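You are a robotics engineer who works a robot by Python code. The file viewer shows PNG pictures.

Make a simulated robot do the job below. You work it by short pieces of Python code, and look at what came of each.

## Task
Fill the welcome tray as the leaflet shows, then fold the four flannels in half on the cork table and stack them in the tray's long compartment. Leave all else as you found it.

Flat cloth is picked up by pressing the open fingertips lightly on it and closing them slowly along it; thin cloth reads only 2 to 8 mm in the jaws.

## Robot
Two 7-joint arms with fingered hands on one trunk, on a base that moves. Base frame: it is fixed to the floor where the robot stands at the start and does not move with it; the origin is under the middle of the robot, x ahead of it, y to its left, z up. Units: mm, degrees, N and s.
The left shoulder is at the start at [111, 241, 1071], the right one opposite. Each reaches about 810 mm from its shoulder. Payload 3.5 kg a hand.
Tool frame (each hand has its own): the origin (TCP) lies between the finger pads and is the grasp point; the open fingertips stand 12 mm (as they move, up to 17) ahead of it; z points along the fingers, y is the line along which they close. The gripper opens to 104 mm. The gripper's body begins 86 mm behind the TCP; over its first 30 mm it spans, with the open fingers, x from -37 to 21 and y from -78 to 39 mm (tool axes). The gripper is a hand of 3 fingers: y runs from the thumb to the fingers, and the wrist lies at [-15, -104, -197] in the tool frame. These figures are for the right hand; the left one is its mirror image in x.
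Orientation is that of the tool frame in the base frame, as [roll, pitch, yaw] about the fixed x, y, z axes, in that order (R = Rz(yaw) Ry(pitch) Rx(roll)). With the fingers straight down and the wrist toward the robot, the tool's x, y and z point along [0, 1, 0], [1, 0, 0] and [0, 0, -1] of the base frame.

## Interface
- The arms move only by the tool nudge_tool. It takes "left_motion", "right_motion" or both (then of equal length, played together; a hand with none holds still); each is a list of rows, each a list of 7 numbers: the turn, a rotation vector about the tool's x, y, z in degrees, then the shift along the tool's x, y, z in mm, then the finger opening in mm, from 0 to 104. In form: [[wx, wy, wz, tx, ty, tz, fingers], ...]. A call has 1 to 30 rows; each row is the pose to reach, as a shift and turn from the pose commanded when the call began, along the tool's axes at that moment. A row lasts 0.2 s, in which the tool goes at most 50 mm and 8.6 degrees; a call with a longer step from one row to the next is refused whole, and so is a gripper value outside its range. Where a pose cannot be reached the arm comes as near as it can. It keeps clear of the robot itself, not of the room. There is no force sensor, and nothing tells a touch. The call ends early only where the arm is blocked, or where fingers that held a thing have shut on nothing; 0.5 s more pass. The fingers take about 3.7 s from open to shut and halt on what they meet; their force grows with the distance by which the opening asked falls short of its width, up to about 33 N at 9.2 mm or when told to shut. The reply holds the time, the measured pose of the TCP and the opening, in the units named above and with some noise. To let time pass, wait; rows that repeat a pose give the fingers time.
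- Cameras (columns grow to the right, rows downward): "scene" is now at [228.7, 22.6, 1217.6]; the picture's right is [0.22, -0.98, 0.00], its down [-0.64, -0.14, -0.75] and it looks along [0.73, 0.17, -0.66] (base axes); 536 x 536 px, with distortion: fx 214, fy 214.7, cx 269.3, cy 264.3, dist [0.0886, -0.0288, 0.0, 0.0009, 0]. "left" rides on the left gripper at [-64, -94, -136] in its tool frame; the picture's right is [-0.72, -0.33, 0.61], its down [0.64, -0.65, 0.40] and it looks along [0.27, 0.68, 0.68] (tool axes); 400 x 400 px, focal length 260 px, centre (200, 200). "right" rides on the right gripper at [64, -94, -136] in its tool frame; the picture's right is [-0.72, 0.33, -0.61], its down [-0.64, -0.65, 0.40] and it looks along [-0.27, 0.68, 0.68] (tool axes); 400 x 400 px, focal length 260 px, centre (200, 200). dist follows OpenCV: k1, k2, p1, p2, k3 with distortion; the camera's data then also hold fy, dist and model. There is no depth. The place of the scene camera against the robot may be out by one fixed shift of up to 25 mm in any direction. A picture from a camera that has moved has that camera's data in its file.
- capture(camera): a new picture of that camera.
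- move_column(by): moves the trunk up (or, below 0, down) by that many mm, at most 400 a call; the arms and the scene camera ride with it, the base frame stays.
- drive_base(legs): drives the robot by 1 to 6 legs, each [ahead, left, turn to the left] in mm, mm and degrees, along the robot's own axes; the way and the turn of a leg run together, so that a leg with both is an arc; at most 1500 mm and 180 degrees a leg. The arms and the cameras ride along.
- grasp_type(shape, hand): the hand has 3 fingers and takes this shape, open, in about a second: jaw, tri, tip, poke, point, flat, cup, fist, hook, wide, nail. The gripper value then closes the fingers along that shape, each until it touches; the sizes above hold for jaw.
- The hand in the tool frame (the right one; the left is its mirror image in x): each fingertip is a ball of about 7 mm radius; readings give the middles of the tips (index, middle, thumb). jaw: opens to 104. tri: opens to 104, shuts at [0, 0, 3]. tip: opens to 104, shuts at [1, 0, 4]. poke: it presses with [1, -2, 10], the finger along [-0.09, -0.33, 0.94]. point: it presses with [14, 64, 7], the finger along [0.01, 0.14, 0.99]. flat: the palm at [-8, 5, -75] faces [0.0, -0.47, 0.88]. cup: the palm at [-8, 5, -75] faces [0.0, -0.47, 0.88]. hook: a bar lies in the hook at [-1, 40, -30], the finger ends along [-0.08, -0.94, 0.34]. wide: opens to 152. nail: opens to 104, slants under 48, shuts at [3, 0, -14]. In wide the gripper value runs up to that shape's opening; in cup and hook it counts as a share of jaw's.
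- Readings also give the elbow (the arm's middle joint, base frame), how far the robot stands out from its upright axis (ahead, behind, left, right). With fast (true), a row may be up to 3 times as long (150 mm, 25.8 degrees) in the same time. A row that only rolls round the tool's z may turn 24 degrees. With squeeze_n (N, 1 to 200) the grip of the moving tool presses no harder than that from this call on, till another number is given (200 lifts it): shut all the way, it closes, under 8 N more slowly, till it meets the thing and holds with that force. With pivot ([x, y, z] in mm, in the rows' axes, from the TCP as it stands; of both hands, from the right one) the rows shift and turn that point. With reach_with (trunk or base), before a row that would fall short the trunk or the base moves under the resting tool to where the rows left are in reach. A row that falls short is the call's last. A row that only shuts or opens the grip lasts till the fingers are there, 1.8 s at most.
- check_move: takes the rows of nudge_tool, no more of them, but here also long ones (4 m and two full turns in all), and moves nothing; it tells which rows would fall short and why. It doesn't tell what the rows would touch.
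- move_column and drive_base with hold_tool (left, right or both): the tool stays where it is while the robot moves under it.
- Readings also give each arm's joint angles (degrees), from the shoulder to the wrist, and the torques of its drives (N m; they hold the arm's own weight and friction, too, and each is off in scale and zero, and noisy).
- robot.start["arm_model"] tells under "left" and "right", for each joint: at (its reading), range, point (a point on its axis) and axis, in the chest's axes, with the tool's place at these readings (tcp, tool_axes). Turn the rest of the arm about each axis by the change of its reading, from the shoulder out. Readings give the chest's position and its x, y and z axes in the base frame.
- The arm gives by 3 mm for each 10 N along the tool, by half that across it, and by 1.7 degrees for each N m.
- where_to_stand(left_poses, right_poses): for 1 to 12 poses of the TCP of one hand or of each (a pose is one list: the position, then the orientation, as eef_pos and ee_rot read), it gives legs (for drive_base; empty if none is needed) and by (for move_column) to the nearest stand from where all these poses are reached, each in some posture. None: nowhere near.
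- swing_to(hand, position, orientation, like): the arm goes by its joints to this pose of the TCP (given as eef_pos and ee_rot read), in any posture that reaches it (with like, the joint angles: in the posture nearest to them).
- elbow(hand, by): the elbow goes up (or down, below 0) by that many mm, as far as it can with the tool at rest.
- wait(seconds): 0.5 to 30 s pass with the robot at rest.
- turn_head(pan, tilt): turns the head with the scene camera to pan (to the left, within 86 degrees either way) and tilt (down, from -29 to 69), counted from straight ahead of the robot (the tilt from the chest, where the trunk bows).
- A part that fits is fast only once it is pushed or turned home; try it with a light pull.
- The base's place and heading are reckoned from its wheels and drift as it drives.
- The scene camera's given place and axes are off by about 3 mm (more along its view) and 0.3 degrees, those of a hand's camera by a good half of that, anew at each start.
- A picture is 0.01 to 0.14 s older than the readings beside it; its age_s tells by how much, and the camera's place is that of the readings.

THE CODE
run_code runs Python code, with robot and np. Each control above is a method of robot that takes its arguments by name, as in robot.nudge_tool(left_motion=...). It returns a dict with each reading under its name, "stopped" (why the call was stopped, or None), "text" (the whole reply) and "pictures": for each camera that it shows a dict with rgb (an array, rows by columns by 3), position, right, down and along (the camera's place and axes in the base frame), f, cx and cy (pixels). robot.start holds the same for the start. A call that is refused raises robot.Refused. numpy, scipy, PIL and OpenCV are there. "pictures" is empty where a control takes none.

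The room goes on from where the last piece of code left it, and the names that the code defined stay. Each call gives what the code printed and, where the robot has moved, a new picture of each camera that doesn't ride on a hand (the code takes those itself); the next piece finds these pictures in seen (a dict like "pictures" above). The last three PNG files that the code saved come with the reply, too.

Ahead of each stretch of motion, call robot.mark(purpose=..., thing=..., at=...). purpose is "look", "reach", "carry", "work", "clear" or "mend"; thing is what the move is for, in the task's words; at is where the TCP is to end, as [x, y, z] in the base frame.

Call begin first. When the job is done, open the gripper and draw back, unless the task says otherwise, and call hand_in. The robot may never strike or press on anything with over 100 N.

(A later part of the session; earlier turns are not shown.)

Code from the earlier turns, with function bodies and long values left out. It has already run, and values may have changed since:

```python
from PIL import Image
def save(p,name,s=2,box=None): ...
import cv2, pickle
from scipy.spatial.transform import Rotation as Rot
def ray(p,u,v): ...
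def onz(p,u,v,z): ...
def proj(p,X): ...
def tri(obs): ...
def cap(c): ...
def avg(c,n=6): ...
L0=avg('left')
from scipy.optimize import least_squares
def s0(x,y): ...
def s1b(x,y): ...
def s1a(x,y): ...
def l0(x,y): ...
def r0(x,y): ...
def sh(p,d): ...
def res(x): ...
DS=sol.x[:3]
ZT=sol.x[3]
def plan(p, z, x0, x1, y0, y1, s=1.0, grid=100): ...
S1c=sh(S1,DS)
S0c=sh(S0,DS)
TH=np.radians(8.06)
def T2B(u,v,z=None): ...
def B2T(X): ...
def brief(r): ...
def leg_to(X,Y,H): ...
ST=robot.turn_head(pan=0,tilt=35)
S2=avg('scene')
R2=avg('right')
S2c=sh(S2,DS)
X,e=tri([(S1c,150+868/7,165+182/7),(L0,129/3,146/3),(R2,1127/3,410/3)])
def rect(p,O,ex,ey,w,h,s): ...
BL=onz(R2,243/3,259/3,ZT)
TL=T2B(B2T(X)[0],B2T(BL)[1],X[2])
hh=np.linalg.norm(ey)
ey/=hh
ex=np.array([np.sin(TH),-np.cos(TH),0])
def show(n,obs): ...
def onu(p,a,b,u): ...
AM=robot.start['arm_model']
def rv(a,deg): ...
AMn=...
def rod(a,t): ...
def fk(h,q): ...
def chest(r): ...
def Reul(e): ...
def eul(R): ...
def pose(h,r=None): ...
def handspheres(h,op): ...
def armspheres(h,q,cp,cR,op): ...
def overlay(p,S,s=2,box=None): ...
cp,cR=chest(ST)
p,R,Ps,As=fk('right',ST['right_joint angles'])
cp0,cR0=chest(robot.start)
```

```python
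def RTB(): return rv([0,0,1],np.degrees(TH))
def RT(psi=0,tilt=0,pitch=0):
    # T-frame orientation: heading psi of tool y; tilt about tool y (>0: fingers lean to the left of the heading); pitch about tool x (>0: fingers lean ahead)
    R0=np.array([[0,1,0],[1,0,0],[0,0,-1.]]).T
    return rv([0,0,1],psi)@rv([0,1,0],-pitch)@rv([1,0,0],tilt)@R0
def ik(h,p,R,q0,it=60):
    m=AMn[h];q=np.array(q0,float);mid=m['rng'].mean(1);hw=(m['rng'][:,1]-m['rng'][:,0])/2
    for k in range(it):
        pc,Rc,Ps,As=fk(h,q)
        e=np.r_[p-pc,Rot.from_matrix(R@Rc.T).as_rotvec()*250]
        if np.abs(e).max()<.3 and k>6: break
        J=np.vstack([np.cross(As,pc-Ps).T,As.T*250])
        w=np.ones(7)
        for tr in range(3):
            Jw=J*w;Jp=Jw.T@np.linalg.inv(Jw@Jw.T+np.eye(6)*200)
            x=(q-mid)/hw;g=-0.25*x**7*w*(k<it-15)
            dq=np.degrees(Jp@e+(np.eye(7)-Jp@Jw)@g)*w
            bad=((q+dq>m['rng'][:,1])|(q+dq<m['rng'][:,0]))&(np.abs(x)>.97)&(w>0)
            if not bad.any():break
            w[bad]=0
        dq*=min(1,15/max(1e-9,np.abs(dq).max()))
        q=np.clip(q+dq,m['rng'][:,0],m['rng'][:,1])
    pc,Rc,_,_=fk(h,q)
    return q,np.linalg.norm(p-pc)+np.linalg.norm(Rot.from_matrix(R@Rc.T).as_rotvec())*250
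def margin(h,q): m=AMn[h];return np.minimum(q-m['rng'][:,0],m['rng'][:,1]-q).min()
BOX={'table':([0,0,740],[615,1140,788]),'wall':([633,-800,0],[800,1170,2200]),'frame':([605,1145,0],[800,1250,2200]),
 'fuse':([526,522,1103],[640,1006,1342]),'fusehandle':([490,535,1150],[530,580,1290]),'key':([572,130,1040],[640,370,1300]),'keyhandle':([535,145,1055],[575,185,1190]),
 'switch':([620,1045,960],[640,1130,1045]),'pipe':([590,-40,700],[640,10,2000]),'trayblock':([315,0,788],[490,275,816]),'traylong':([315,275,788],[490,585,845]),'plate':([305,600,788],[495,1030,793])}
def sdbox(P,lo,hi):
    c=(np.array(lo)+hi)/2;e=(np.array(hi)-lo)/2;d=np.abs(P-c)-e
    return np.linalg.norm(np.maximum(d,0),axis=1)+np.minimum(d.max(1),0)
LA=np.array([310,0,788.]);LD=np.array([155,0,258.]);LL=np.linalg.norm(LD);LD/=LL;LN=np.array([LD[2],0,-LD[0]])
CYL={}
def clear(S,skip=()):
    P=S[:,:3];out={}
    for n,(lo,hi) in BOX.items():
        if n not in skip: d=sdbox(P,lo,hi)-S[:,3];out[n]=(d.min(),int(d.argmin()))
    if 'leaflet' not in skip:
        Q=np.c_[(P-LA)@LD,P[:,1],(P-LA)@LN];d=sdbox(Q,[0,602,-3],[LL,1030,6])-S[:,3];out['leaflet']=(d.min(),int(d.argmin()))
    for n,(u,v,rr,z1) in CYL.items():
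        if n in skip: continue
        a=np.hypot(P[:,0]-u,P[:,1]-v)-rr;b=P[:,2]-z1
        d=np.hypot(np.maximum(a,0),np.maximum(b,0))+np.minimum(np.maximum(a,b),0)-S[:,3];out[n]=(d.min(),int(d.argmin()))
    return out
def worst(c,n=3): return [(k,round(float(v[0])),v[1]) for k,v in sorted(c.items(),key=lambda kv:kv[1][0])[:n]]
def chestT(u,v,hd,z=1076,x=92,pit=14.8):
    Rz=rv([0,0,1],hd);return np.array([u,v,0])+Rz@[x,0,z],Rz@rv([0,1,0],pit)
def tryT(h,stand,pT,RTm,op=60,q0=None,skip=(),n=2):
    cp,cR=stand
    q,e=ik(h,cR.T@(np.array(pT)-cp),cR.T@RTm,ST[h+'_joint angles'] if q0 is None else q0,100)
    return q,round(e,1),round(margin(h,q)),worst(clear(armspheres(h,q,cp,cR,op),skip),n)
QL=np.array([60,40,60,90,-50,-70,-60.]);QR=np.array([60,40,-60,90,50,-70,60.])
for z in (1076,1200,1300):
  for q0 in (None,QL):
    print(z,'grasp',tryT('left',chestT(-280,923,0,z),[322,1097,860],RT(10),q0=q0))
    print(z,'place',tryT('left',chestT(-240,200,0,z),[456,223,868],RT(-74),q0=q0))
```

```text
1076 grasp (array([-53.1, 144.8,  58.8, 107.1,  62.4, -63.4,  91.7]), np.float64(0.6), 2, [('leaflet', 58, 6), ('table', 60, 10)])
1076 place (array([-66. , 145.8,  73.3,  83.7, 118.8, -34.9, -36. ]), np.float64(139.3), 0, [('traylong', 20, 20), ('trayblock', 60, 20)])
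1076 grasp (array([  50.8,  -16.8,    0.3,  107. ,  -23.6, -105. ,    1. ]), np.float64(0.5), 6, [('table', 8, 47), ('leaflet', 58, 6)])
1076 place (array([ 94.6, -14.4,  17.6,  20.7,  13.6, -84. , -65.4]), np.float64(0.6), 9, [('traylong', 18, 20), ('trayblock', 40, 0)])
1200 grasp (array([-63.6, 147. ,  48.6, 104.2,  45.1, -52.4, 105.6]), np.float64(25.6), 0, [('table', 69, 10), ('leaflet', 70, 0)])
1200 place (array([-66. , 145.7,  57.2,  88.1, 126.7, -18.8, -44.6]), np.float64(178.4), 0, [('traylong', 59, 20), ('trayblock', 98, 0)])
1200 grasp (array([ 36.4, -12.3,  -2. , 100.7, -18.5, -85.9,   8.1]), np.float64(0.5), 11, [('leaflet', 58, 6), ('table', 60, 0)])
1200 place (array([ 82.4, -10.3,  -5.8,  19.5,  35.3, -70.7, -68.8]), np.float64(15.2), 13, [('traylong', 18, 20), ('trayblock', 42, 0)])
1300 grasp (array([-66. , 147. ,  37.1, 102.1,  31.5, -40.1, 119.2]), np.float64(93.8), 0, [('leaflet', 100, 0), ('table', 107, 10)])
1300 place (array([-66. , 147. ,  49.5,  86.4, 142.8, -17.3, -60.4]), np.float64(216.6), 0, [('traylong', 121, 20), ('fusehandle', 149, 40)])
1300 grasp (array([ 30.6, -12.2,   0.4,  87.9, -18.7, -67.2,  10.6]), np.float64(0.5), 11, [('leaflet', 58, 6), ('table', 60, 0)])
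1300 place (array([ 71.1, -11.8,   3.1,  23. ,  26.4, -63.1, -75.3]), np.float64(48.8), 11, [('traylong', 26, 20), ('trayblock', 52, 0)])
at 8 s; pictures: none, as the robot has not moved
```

```python
rng=np.random.default_rng(0)
QN={'left':np.array([50,35,35,90,-30,-70,-25.]),'right':np.array([50,35,-35,90,30,-70,25.])}
def bik(h,stand,pT,RTm,op=60,q0=None,skip=(),starts=3,wq=0.0,usec=True):
    cp,cR=stand;p=cR.T@(np.array(pT,float)-cp);R=cR.T@RTm;m=AMn[h];mid=m['rng'].mean(1);hw=(m['rng'][:,1]-m['rng'][:,0])/2
    def f(q):
        pc,Rc,Ps,As=fk(h,q);x=(q-mid)/hw
        el=cR@Ps[3]+cp
        o=[(p-pc),Rot.from_matrix(R@Rc.T).as_rotvec()*250,2*x**3,[max(0,880-el[2])*.05],[max(0,200-abs(Ps[3][1]))*.05]]
        if wq: o.append((q-q0)*wq)
        return np.concatenate(o)
    best=None
    for s in range(starts):
        qs=(QN[h] if q0 is None else np.array(q0,float))+(rng.normal(0,35,7) if s else 0)
        qs=np.clip(qs,m['rng'][:,0]+1,m['rng'][:,1]-1)
        so=least_squares(f,qs,bounds=(m['rng'][:,0],m['rng'][:,1]),max_nfev=40)
        if best is None or so.cost<best.cost: best=so
    q=best.x;e=np.linalg.norm(best.fun[:6])
    return q.round(),round(float(e),1),round(float(margin(h,q))),(worst(clear(armspheres(h,q,cp,cR,op),skip),2) if usec else None)
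for z in (1076,1200):
    print(z,'grasp',bik('left',chestT(-280,923,0,z),[322,1097,860],RT(10)))
    for vv in (100,200,300):
        print(z,vv,'place',bik('left',chestT(-240,vv,0,z),[456,223,868],RT(-74)))
    print(z,'Rgrasp',bik('right',chestT(-280,1100,0,z),[322,1097,860],RT(84)))
    print(z,'Rplace',bik('right',chestT(-240,400,0,z),[456,223,868],RT(0)))
Rb=RTB()
print(robot.where_to_stand(left_poses=[list(T2B(456,223,868))+eul(Rb@RT(-74))]))
print(robot.where_to_stand(left_poses=[list(T2B(322,1097,860))+eul(Rb@RT(10))]))
print(robot.where_to_stand(right_poses=[list(T2B(545,497,860))+eul(Rb@RT(0))]))
```

```text
1076 grasp (array([  70.,   29.,  -46.,  107.,   30., -102.,   56.]), 0.1, 13, [('leaflet', 58, 6), ('table', 60, 10)])
1076 100 place (array([ 95.,  13., -57.,  35.,  90., -79., -58.]), 0.1, 33, [('traylong', 18, 20), ('trayblock', 40, 10)])
1076 200 place (array([ 99.,  -3., -61.,  20.,  91., -73., -57.]), 0.2, 18, [('traylong', 18, 20), ('trayblock', 40, 0)])
1076 300 place (array([101., -15., -63.,  12.,  90., -65., -53.]), 19.7, 8, [('traylong', 14, 20), ('trayblock', 40, 20)])
1076 Rgrasp (array([ 93.,  16., -71.,  68.,  95., -70., -37.]), 0.0, 39, [('leaflet', 32, 20), ('table', 60, 0)])
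1076 Rplace (array([ 92.,  31., -71.,  80.,  50., -75.,  47.]), 0.0, 40, [('trayblock', 40, 10), ('traylong', 42, 0)])
1200 grasp (array([ 50.,  23., -40., 101.,  12., -88.,  49.]), 0.0, 27, [('leaflet', 58, 6), ('table', 60, 0)])
1200 100 place (array([ 87.,   3., -40.,  13.,  75., -71., -77.]), 1.7, 11, [('traylong', 18, 20), ('trayblock', 40, 0)])
1200 200 place (array([ 88.,  -7., -48.,  12.,  78., -63., -69.]), 9.9, 10, [('traylong', 18, 20), ('trayblock', 42, 0)])
1200 300 place (array([ 88., -16., -55.,  12.,  80., -55., -60.]), 30.9, 7, [('traylong', 17, 20), ('trayblock', 45, 20)])
1200 Rgrasp (array([ 79.,  13., -68.,  60.,  87., -63., -48.]), 0.0, 36, [('leaflet', 32, 20), ('table', 60, 0)])
1200 Rplace (array([ 78.,  28., -69.,  73.,  39., -63.,  48.]), 0.0, 51, [('trayblock', 40, 10), ('traylong', 42, 0)])
{'stopped': None, 'text': 'legs: [[300.0, -525.0, 0.0], [0.0, 0.0, -30.0]]\nby: 0.0', 'legs': [[300.0, -525.0, 0.0], [0.0, 0.0, -30.0]], 'by': 0.0, 'pictures': {}}
{'stopped': None, 'text': 'legs: [[150.0, 0.0, 0.0]]\nby: 0.0', 'legs': [[150.0, 0.0, 0.0]], 'by': 0.0, 'pictures': {}}
{'stopped': None, 'text': 'legs: [[300.0, -150.0, 0.0], [0.0, 0.0, 15.0]]\nby: 0.0', 'legs': [[300.0, -150.0, 0.0], [0.0, 0.0, 15.0]], 'by': 0.0, 'pictures': {}}
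at 8 s; pictures: scene
```

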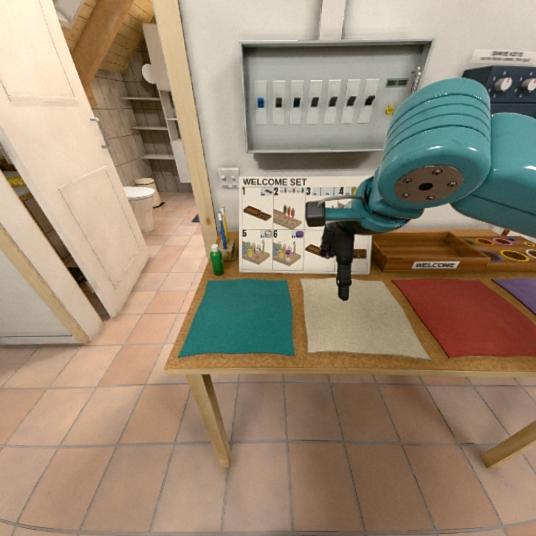

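```python
from scipy.interpolate import PchipInterpolator
from scipy.spatial.transform import Slerp
def poseT(h,r=None):
    p,R=pose(h,r);return B2T(p),RTB().T@R
def standT(r=None):
    cp,cR=chest(r or ST);return B2T(cp),RTB().T@cR
OPEN={'left':104.,'right':104.}
def ang(Ra,Rb): return np.degrees(np.linalg.norm(Rot.from_matrix(Ra.T@Rb).as_rotvec()))
def mkpath(h,wps,v=42,w=7.5,n=None,start=None,ease=True):
    p0,R0=start or poseT(h)
    P=[p0]+[np.array(a[0],float) for a in wps];Rs=[R0]+[a[1] for a in wps];O=[OPEN[h]]+[a[2] for a in wps]
    vs=[(a[3] if len(a)>3 else v) for a in wps]
    d=[max(np.linalg.norm(P[i+1]-P[i])/vs[i],ang(Rs[i],Rs[i+1])/w,.3) for i in range(len(wps))]
    s=np.r_[0,np.cumsum(d)]
    fp=PchipInterpolator(s,np.array(P));fr=Slerp(s,Rot.from_matrix(np.array(Rs)))
    N=n or max(1,int(np.ceil(s[-1]+(1.5 if ease else 0))))
    while True:
        k=np.ones(N)
        if ease and N>=4: k[0]=.55;k[-1]=.35;k[-2]=.75
        t=np.clip(np.cumsum(k)/k.sum()*s[-1],0,s[-1])
        pp=fp(t);rr=fr(t).as_matrix();oo=np.interp(t,s,O)
        dp=np.linalg.norm(np.diff(np.vstack([p0,pp]),axis=0),axis=1).max();da=max(ang(a,b) for a,b in zip([R0]+list(rr[:-1]),rr))
        if (dp<49 and da<8.4) or n: break
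        N+=1
    return list(zip(pp,rr,oo))
def torows(h,path,start=None):
    p0,R0=start or poseT(h)
    return [[*map(float,np.degrees(Rot.from_matrix(R0.T@R).as_rotvec())),*map(float,R0.T@(p-p0)),float(o)] for p,R,o in path]
def simpath(h,path,skip=(),stand=None,q=None,held=None):
    cp,cR=stand or standT();q=np.array(ST[h+'_joint angles'] if q is None else q,float);res={};emax=0;mm=999
    for i,(p,R,o) in enumerate(path):
        q,e=ik(h,cR.T@(p-cp),cR.T@R,q,25);emax=max(emax,e);mm=min(mm,margin(h,q))
        S=armspheres(h,q,cp,cR,o)
        Sh=handspheres(h,o);S[:len(Sh),:3]=Sh[:,:3]@R.T+p
        if held is not None: S=np.vstack([S,np.c_[held[:,:3]@R.T+p,held[:,3]]])
        for k,(d,j) in clear(S,skip).items():
            if k not in res or d<res[k][0]: res[k]=(d,(i,j))
    print(' sim',h,'rows',len(path),'ikerr %.1f margin %.0f'%(emax,mm),'q',q.round(),worst(res,4))
    return q
def chk(h,path):
    r=robot.check_move(**{h+'_motion':torows(h,path)[:30]});print(' check:',r['text'].replace('\n',' | '))
def run(h,path,quiet=False,**kw):
    global ST
    start=kw.pop('start',None)
    if len(path)>30:
        k=len(path)//2
        run(h,path[:k],True,start=start,**kw)
        if ST['stopped']: return ST
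        return run(h,path[k:],quiet,**kw)
    ST=robot.nudge_tool(**{h+'_motion':torows(h,path,start)},**kw);OPEN[h]=path[-1][2]
    if ST['stopped'] or not quiet: rep(h,path[-1])
    return ST
def rep(h,tg=None):
    p,R=poseT(h)
    print('t',ST['time'],h,'stopped',ST['stopped'],'T',p,'open',ST[h+'_opening'],'q',ST[h+'_joint angles'],'chest',standT()[0], ('err',p-tg[0],round(ang(R,tg[1]),2)) if tg else '')
def run2(pl,pr,sl=None,sr=None,**kw):
    global ST
    assert len(pl)==len(pr)
    ST=robot.nudge_tool(left_motion=torows('left',pl,sl),right_motion=torows('right',pr,sr),**kw);OPEN['left']=pl[-1][2];OPEN['right']=pr[-1][2]
    rep('left',pl[-1]);rep('right',pr[-1]);return ST
def baseT():
    x,y,h=ST['robot x, y, heading'];return np.r_[B2T([x,y]),h-np.degrees(TH)]
def arcleg(u,v,hd,frm=None):
    b=baseT() if frm is None else np.array(frm,float);a=np.radians(b[2]);d=np.array([u-b[0],v-b[1]]);d=np.array([d@[np.cos(a),np.sin(a)],d@[-np.sin(a),np.cos(a)]])
    t=np.radians(hd-b[2])
    if abs(t)>1e-4:
        V=np.array([[np.sin(t),-(1-np.cos(t))],[1-np.cos(t),np.sin(t)]])/t;d=np.linalg.solve(V,d)
    return [float(d[0]),float(d[1]),float(np.degrees(t))]
def drive(*tgs,**kw):
    global ST
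    legs=[];frm=None
    for t in tgs: legs.append(arcleg(*t,frm=frm));frm=t
    ST=robot.drive_base(legs=legs,**kw);print('t',ST['time'],'stopped',ST['stopped'],'baseT',baseT(),'L',poseT('left')[0],'R',poseT('right')[0])
def mark(purpose,thing,pT): robot.mark(purpose=purpose,thing=thing,at=[float(a) for a in T2B(*pT)])
def scam(n=4):
    p=avg('scene',n);return sh(p,rv([0,0,1],ST['robot x, y, heading'][2])@DS)
def toT(p):
    q=dict(p);q['position']=B2T(p['position'])
    for k in ('right','down','along'): q[k]=RTB().T@np.array(p[k])
    return q
print('green base',B2T(onz(S2c,195+237/10,160+1135/10,ZT)),B2T(onz(R2,20+202/8,447/8,ZT)))
mark('reach','green bottle',[322,1097,860])
drive((-290,1085,0))
S3=toT(scam());R3=toT(avg('right'))
save(S3,'a.png',2);save(R3,'b.png',3)
```

```text
green base [ 310.2 1095.3  787.8] [ 313.3 1091.8  787.8]
t 9.6 stopped None baseT [-289.6 1083.2   -0.1] L [  15.  1617.4  948.6] R [254.1 976.3 985.8]
at 10 s; pictures: scene, a.png, b.png
```

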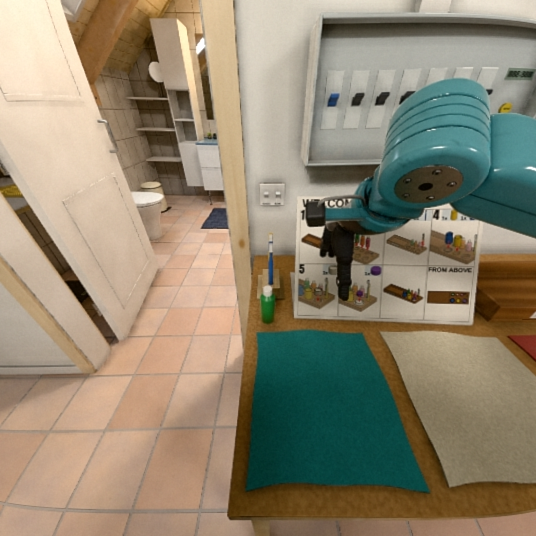

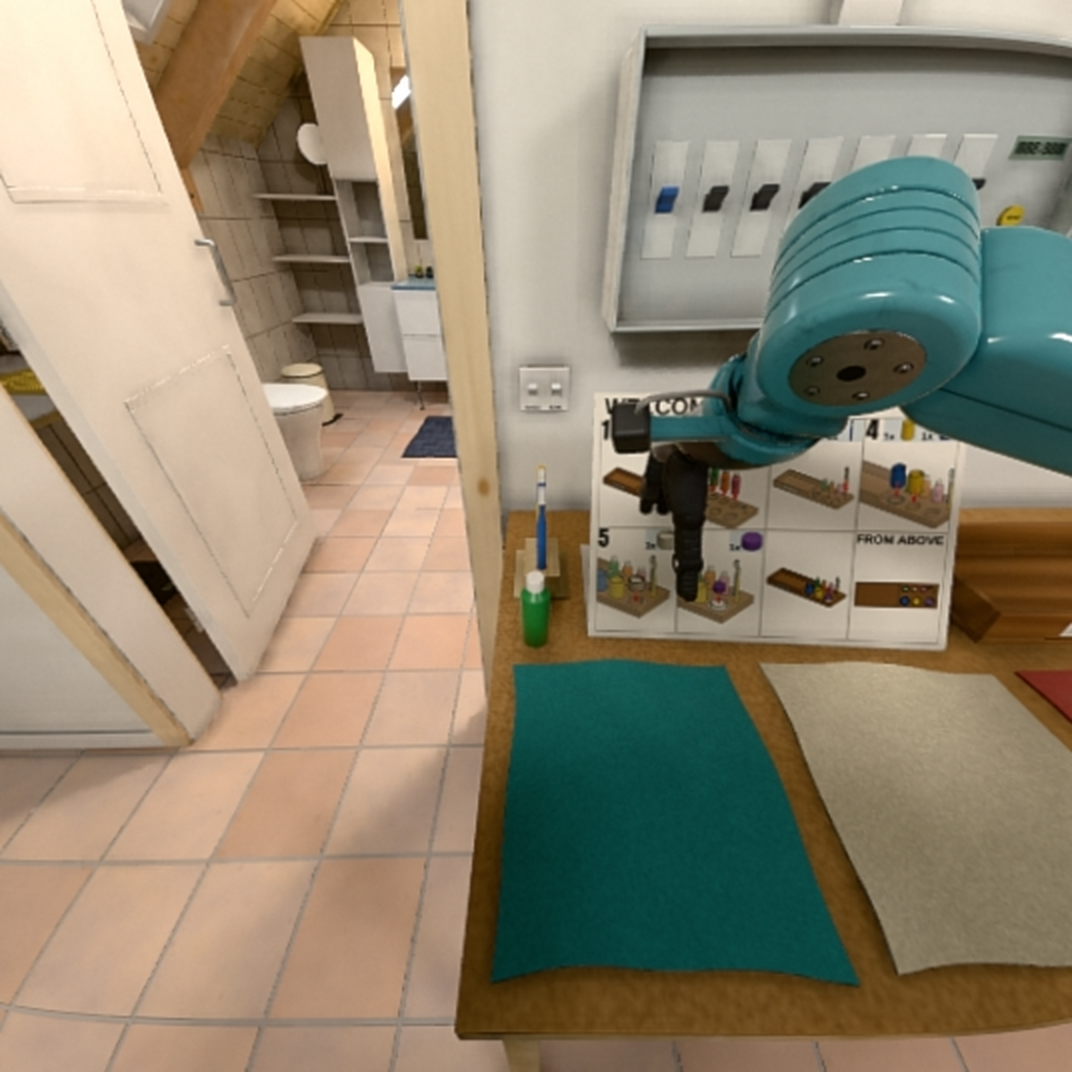

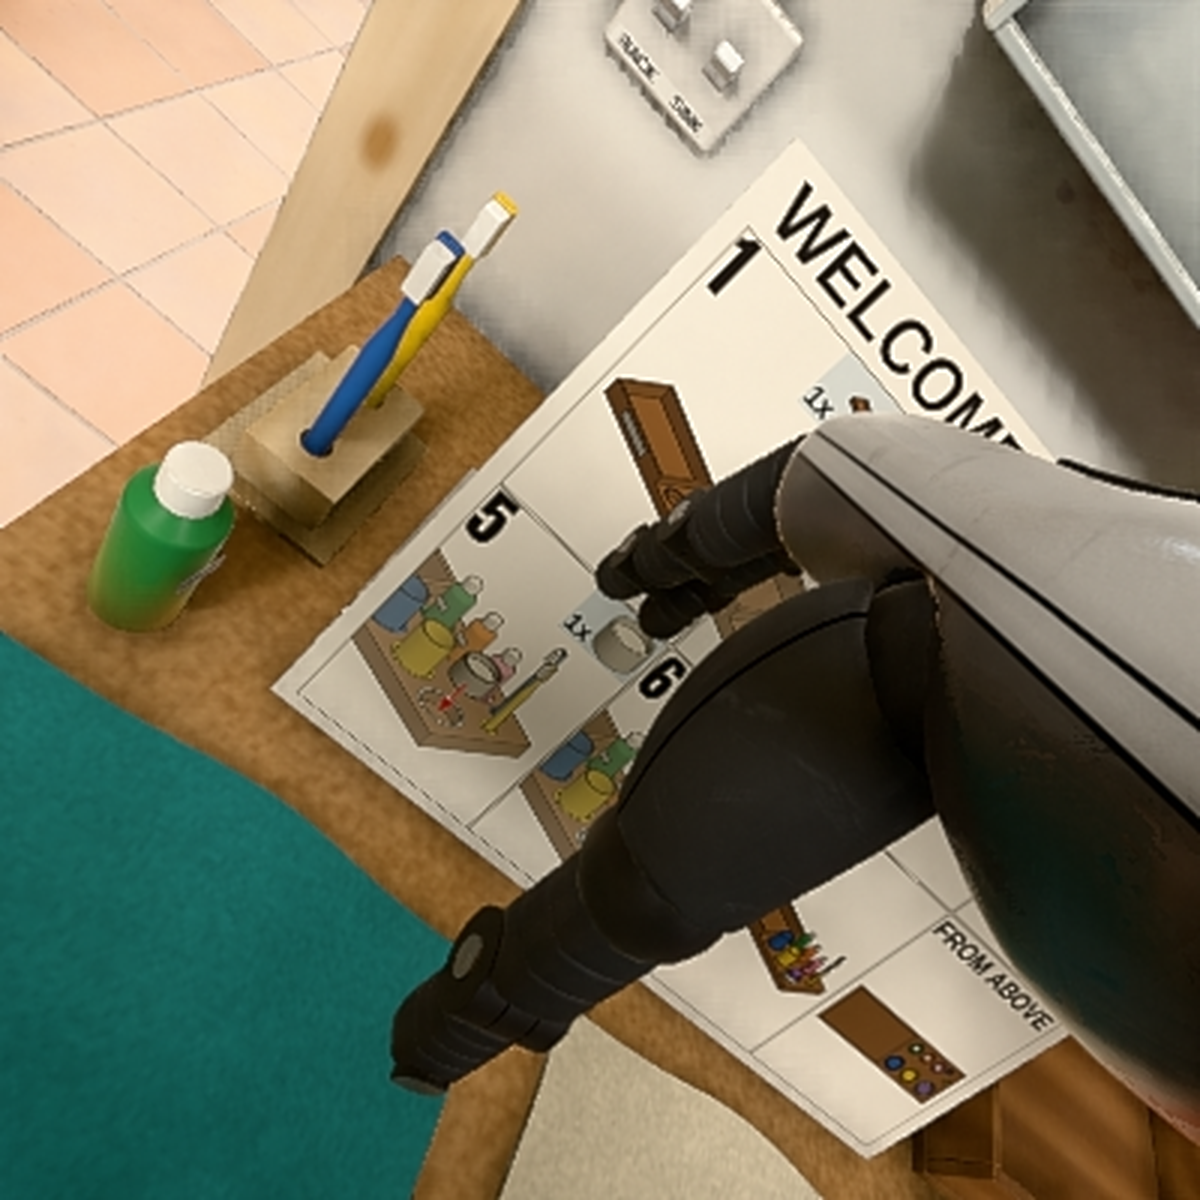

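```python
def circ(c,r,n=40):
    a=np.linspace(0,2*np.pi,n);return np.c_[c[0]+r*np.cos(a),c[1]+r*np.sin(a),np.full(n,c[2])]
def view(p,center=None,half=50,s=8,curves=(),pts=(),box=None):
    if box is None:
        uv=proj(p,center);box=(int(uv[0]-half),int(uv[1]-half),int(uv[0]-half)+2*half,int(uv[1]-half)+2*half)
    im=np.array(Image.fromarray(p['rgb']).crop(box).resize((int((box[2]-box[0])*s),int((box[3]-box[1])*s)),Image.BICUBIC))
    for c in curves:
        uv=(proj(p,c)-box[:2])*s-.5
        cv2.polylines(im,[(uv*16).round().astype(np.int32)],False,(255,0,255),1,cv2.LINE_AA,4)
    for c in pts:
        uv=(proj(p,c)-box[:2])*s;cv2.drawMarker(im,(int(uv[0]),int(uv[1])),(0,255,255),cv2.MARKER_CROSS,10,1)
    print('box',box,'s',s)
    return im
def put(name,*ims):
    H=max(i.shape[0] for i in ims);Image.fromarray(np.hstack([np.pad(i,((0,H-i.shape[0]),(0,0),(0,0))) for i in ims])).save(name)
print(tri([(S3,535/2,577/2),(R3,196/3,474/3)]))
print('tb blue',tri([(S3,541.5/2,484/2),(R3,451/3,236/3)]),'yellow',tri([(S3,541.5/2,467/2),(R3,507/3,198/3)]))
print('tb blue hole',tri([(S3,541.5/2,568/2),(R3,317/3,445/3)]))
print('leaf BL',tri([(S3,587/2,636/2),(R3,271/3,689/3)]),'TL',tri([(S3,594/2,393/2),(R3,796/3,139/3)]))
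g=onz(R3,196/3,474/3,888);print(g)
def bottle(u,v,z0=788,r=17.5,H=100): return [circ([u,v,z0],r),circ([u,v,z0+H-25],r),circ([u,v,z0+H-16],10.5),circ([u,v,z0+H],10.5)]
cv_=bottle(g[0],g[1])
put('a.png',view(R3,[g[0],g[1],840],45,8,cv_),view(S3,[g[0],g[1],840],30,12,cv_))
X1,_=tri([(S3,587/2,636/2),(R3,271/3,689/3)]);X2,_=tri([(S3,594/2,393/2),(R3,796/3,139/3)])
ey=X1-X2;hh=np.linalg.norm(ey);ey/=hh
Image.fromarray(rect(R3,X2+ey*150,np.array([0,-1.,0]),ey,430,150,3.5)).save('b.png')
```

```text
(array([ 318. , 1093.9,  885.1]), [1.0, 1.0])
tb blue (array([ 418.9, 1087.1,  950.9]), [0.7, 0.7]) yellow (array([ 469.4, 1086.7,  949. ]), [1.0, 1.0])
tb blue hole (array([ 425.6, 1086.2,  807.9]), [0.1, 0.1])
leaf BL (array([ 323.6, 1027.7,  780.6]), [0.6, 0.6]) TL (array([ 493.3, 1020.3, 1038.6]), [0.4, 0.4])
[ 315.5 1092.4  888. ]
box (8, 135, 98, 225) s 8
box (238, 273, 298, 333) s 12
at 10 s; pictures: a.png, b.png
```

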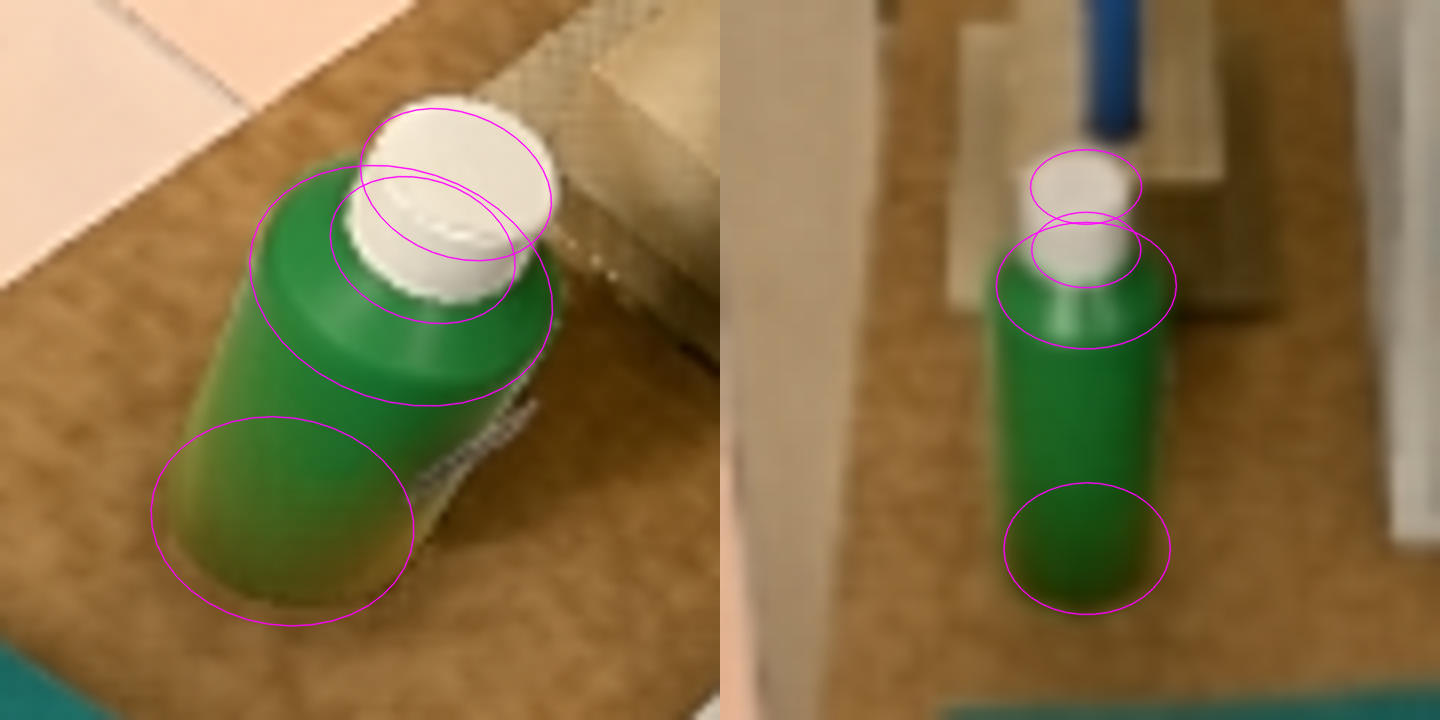

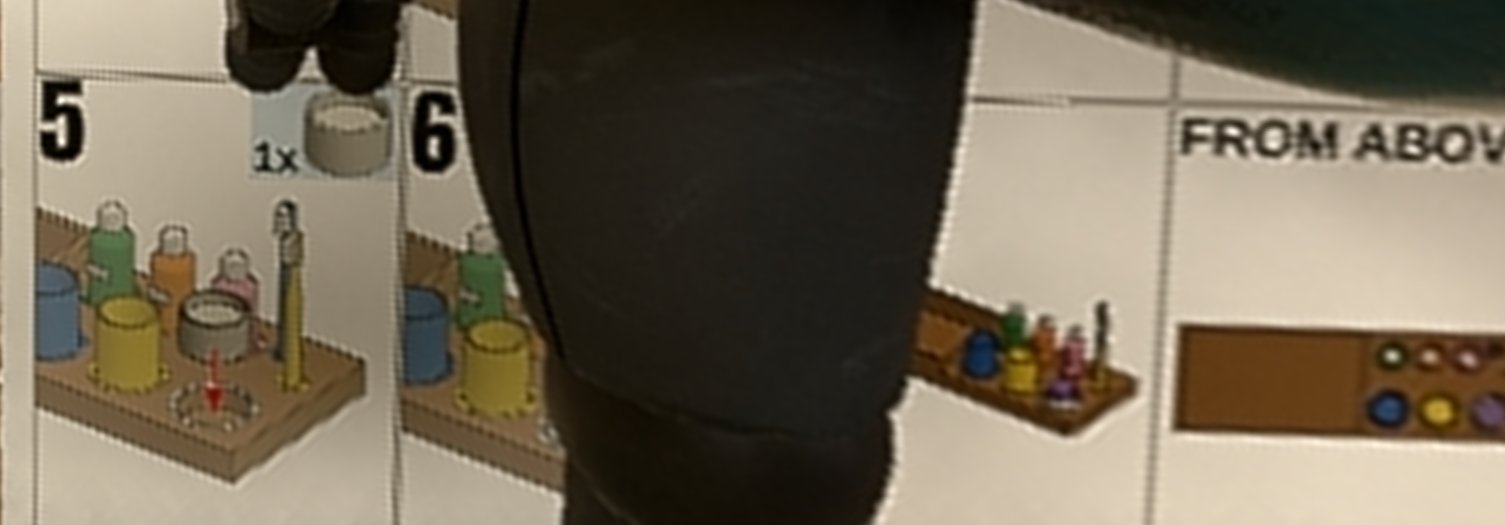

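```python
CYL={'green':(318.5,1094,17,888),'tbb':(421,1087,9,951),'tby':(469,1087,9,951)}
BOX['tbstand']=([392,1050,788],[500,1125,822])
pa=mkpath('right',[([312,1085,950],RT(70),70),([317,1094,918],RT(85),58)])
simpath('right',pa);chk('right',pa)
mark('reach','green bottle',[318,1094,858])
run('right',pa)
R4=toT(avg('right'));S4=toT(scam())
cv_=bottle(318.5,1094,r=17)
put('a.png',view(R4,box=(0,0,400,400),s=3,curves=cv_))
put('b.png',view(S4,[318,1094,860],50,8,cv_))
```

```text
sim right rows 13 ikerr 0.1 margin 24 q [101.  12. -72.  62. 100. -74. -38.] [('green', 25, (12, 0)), ('leaflet', 57, (12, 20)), ('tbb', 66, (6, 10)), ('tbstand', 102, (12, 10))]
 check: every row is in reach | right fingertips at the last pose, as now bent (base frame): [[664.0, 1175.0, 915.0], [681.0, 1177.0, 914.0], [676.0, 1059.0, 916.0]]
t 12.9 right stopped None T [ 316.8 1094.7  918.2] open 58.5 q [97.7, 10.9, -65.8, 61.9, 95.1, -76.6, -37.3] chest [-200.6 1082.1 1075.1] ('err', array([-0.2,  0.7,  0.2]), np.float64(0.23))
box (0, 0, 400, 400) s 3
box (217, 246, 317, 346) s 8
at 13 s; pictures: scene, a.png, b.png
```

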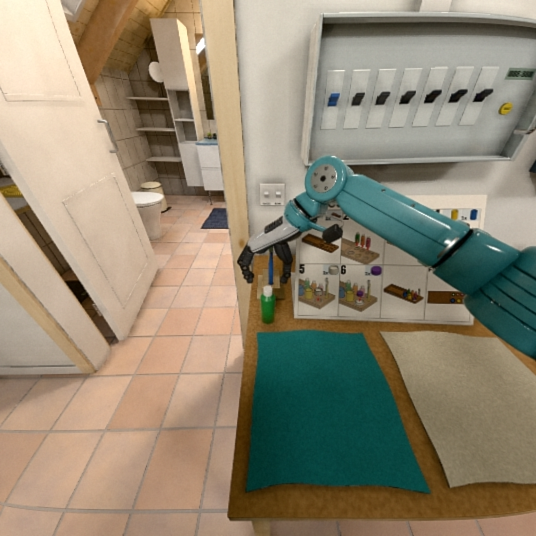

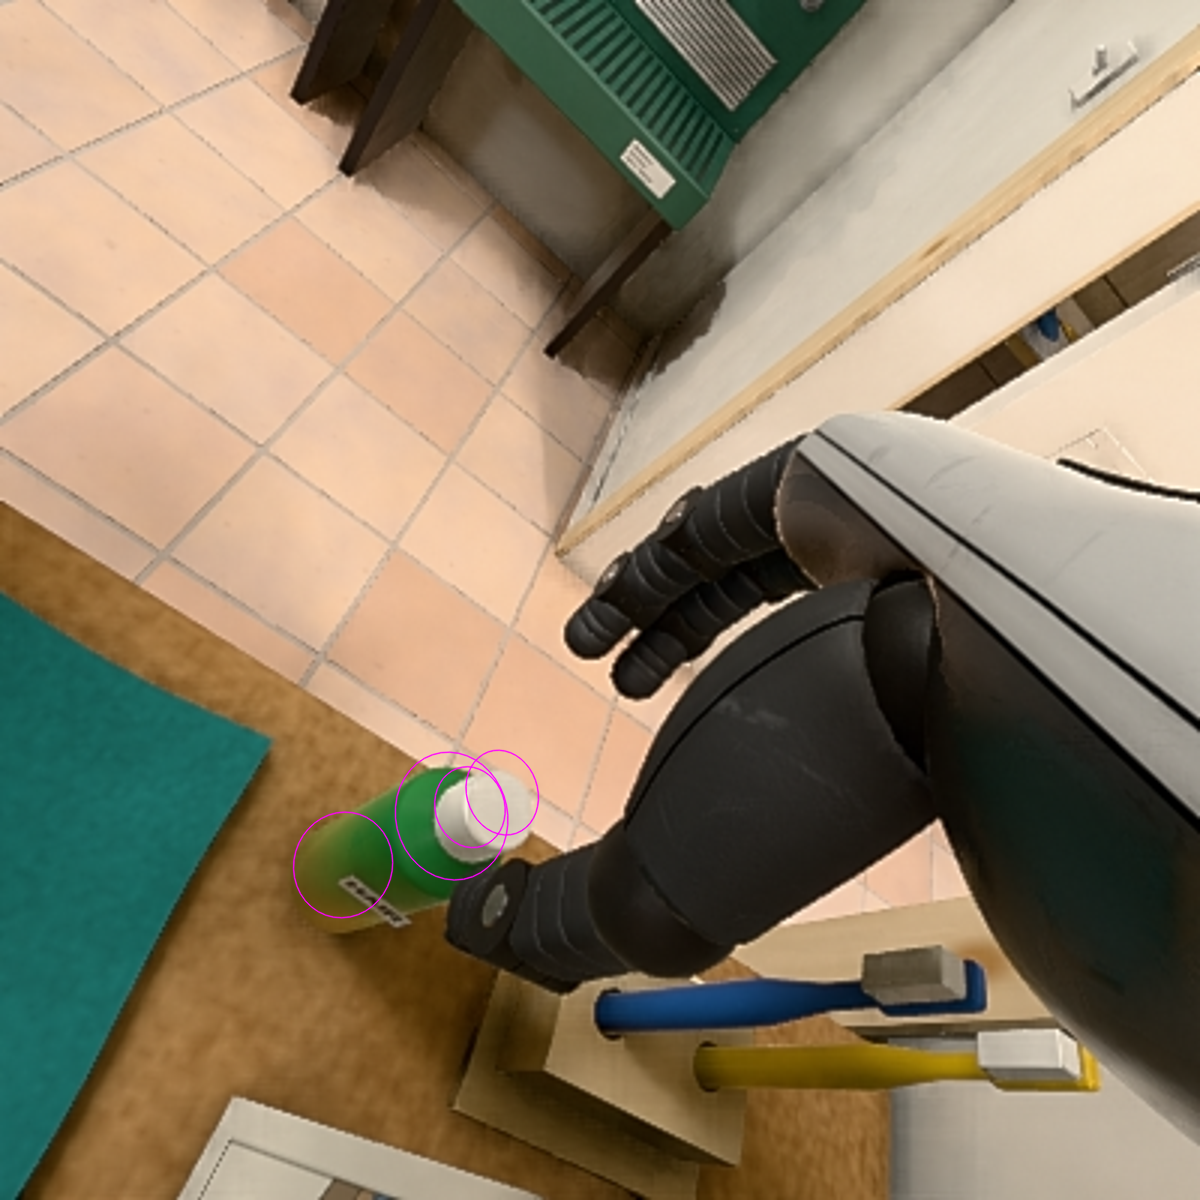

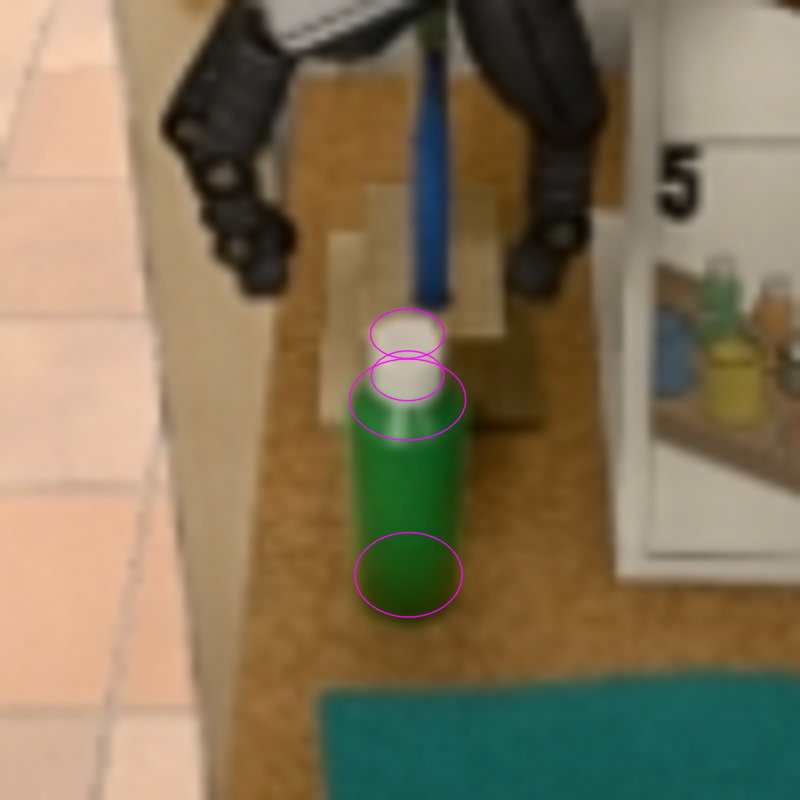

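```python
def tipsT(h,r=None):
    r=r or ST;p,R=poseT(h,r);return np.array(r[h+'_fingertips'])@R.T+p
def ball(p,c,r=7):
    d=np.array(c)-p['position'];d/=np.linalg.norm(d);e1=np.cross(d,[.3,.2,1]);e1/=np.linalg.norm(e1);e2=np.cross(d,e1);a=np.linspace(0,2*np.pi,30)[:,None]
    return c+r*(e1*np.cos(a)+e2*np.sin(a))
ST4=ST
tp=tipsT('right');print(ST['right_fingertips'])
put('a.png',view(R4,box=(110,170,250,350),s=7,curves=[ball(R4,c) for c in tp]))
put('b.png',view(S4,box=(230,250,330,340),s=12,curves=[ball(S4,c) for c in tp]))
put('c.png',view(R3,box=(20,50,190,240),s=6))
```

```text
[[6.2, 36.4, 4.8], [-10.8, 35.9, 4.2], [-0.1, -36.7, 3.3]]
box (110, 170, 250, 350) s 7
box (230, 250, 330, 340) s 12
box (20, 50, 190, 240) s 6
at 13 s; pictures: a.png, b.png, c.png
```

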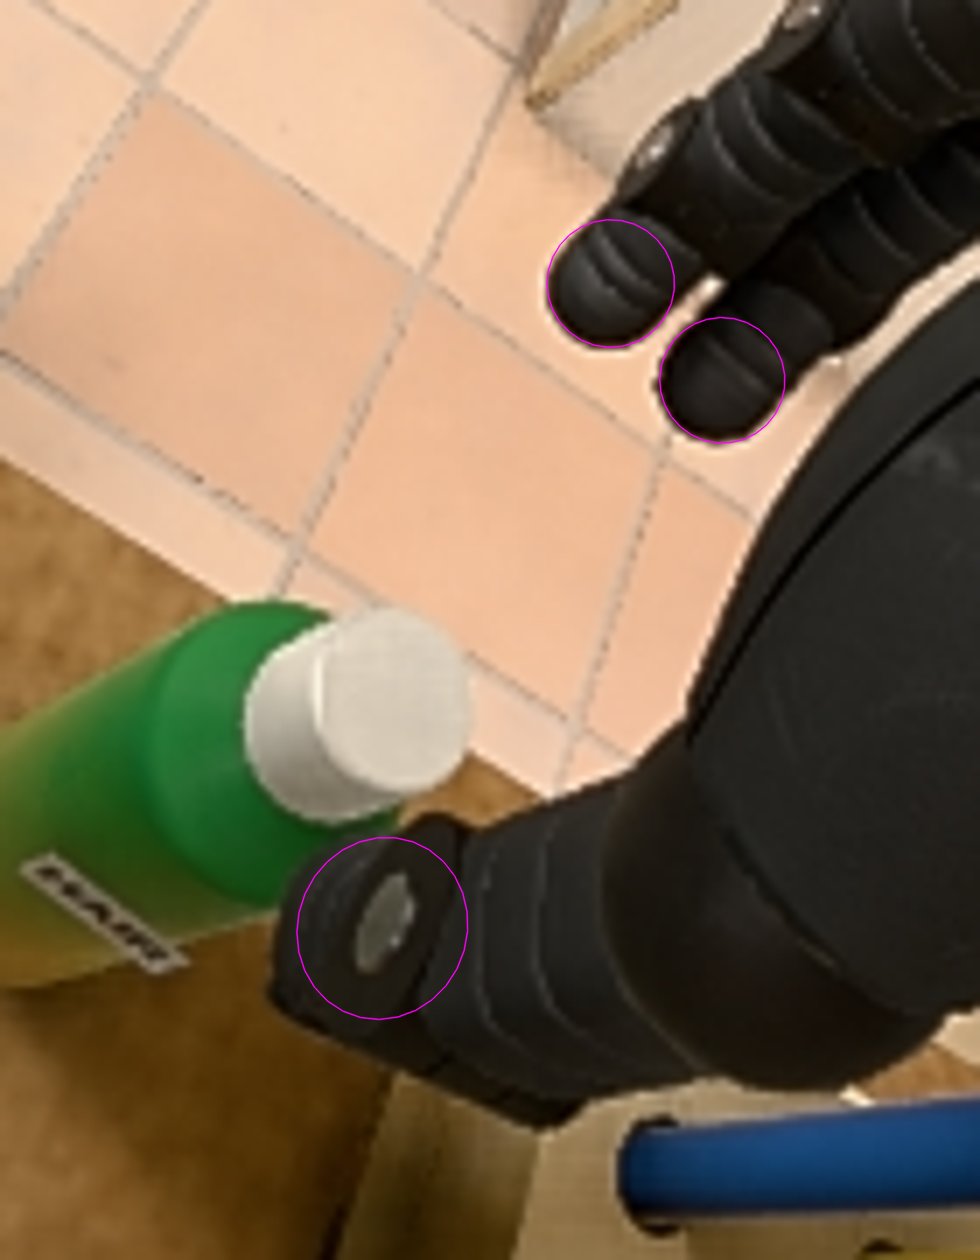

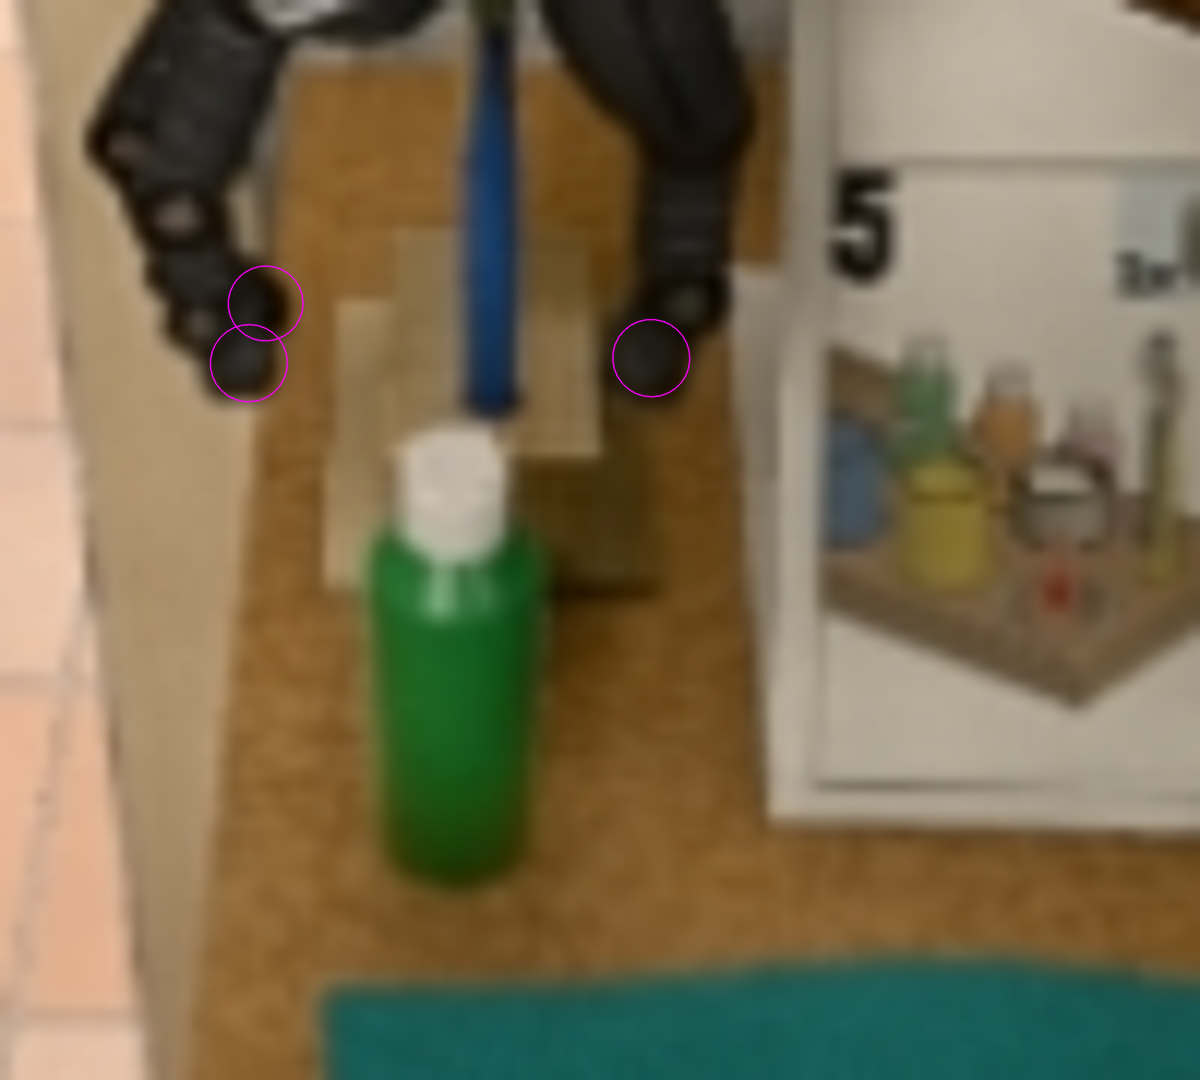

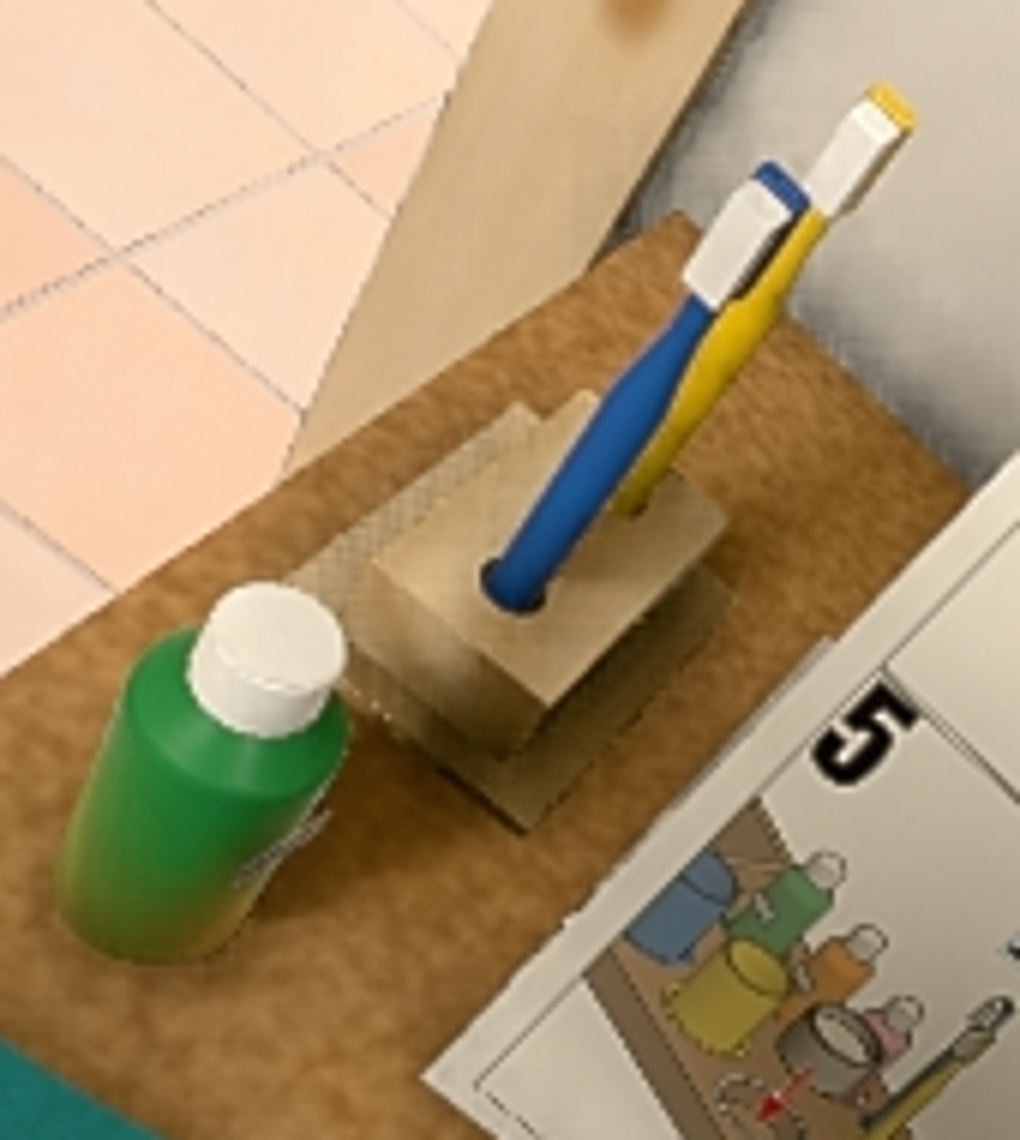

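```python
def r3(x,y): return (R3,20+x/6,50+y/6)
def r4(x,y): return (R4,x/3,y/3)
def s4(x,y): return (S4,230+x/12,250+y/12)
for n,o in dict(cap=[r3(277,635),(R4,110+393/7,170+701/7),s4(452,465)],leafBL=[r3(420,1077),r4(236,1097),s4(770,822)],topFR=[r3(548,708),r4(545,1071),s4(600,455)],baseFR=[r3(526,830),r4(453,1108),s4(660,598)],topBR=[r3(730,519),r4(739,1165),s4(587,230)],
   hole=[r3(514,585),r4(609,1013),s4(491,400)],btop=[r3(785,180),r4(983,985)],ytop=[r3(895,103),r4(1095,1066)],tealTL=[r4(272,742),s4(322,992)]).items():
    print(n,tri(o[:2]),tri(o) if len(o)>2 else '')
print(onz(R4,272/3,742/3,790),onz(R4,236/3,1097/3,790),onz(R3,20+420/6,50+1077/6,790))
g=tri([r3(277,635),(R4,110+393/7,170+701/7)])[0]
def bottle(u,v,z0=788,r=17,H=100): return [circ([u,v,z0],r),circ([u,v,z0+H-23],r),circ([u,v,z0+H-16],10.5),circ([u,v,z0+H],10.5)]
cv_=bottle(g[0],g[1],z0=g[2]-100)
put('a.png',view(R3,[g[0],g[1],840],45,8,cv_),view(R4,[g[0],g[1],840],45,8,cv_))
```

```text
cap (array([ 325. , 1095.6,  876.4]), [0.8, 0.8]) (array([ 323.6, 1094.5,  879.5]), [0.8, 1.2, 0.6])
leafBL (array([ 324.6, 1026.8,  777. ]), [0.8, 0.8]) (array([ 324.1, 1026.8,  778.6]), [0.8, 0.8, 0.1])
topFR (array([ 406. , 1061.2,  805.5]), [0.2, 0.2]) (array([ 400.6, 1060.3,  813.8]), [0.9, 1.0, 1.1])
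baseFR (array([ 393.5, 1046. ,  777. ]), [0.8, 0.8]) (array([ 394. , 1046. ,  776.2]), [0.9, 0.7, 0.2])
topBR (array([ 500.2, 1062.1,  804.3]), [0.2, 0.2]) (array([ 491.8, 1060.7,  812.4]), [0.9, 0.5, 0.4])
hole (array([ 423.3, 1086. ,  810.3]), [1.2, 1.2]) (array([ 421.5, 1085.6,  813.1]), [0.8, 1.6, 0.8])
btop (array([ 427.4, 1087.6,  945.8]), [0.4, 0.4]) 
ytop (array([ 474.4, 1086.5,  947. ]), [0.5, 0.5]) 
tealTL (array([ 277.8, 1120.1,  782.2]), [0.7, 0.7]) 
[ 276.5 1116.2  790. ] [ 320.5 1025.2  790. ] [ 318.9 1027.9  790. ]
box (12, 128, 102, 218) s 8
box (100, 234, 190, 324) s 8
at 13 s; pictures: a.png
```

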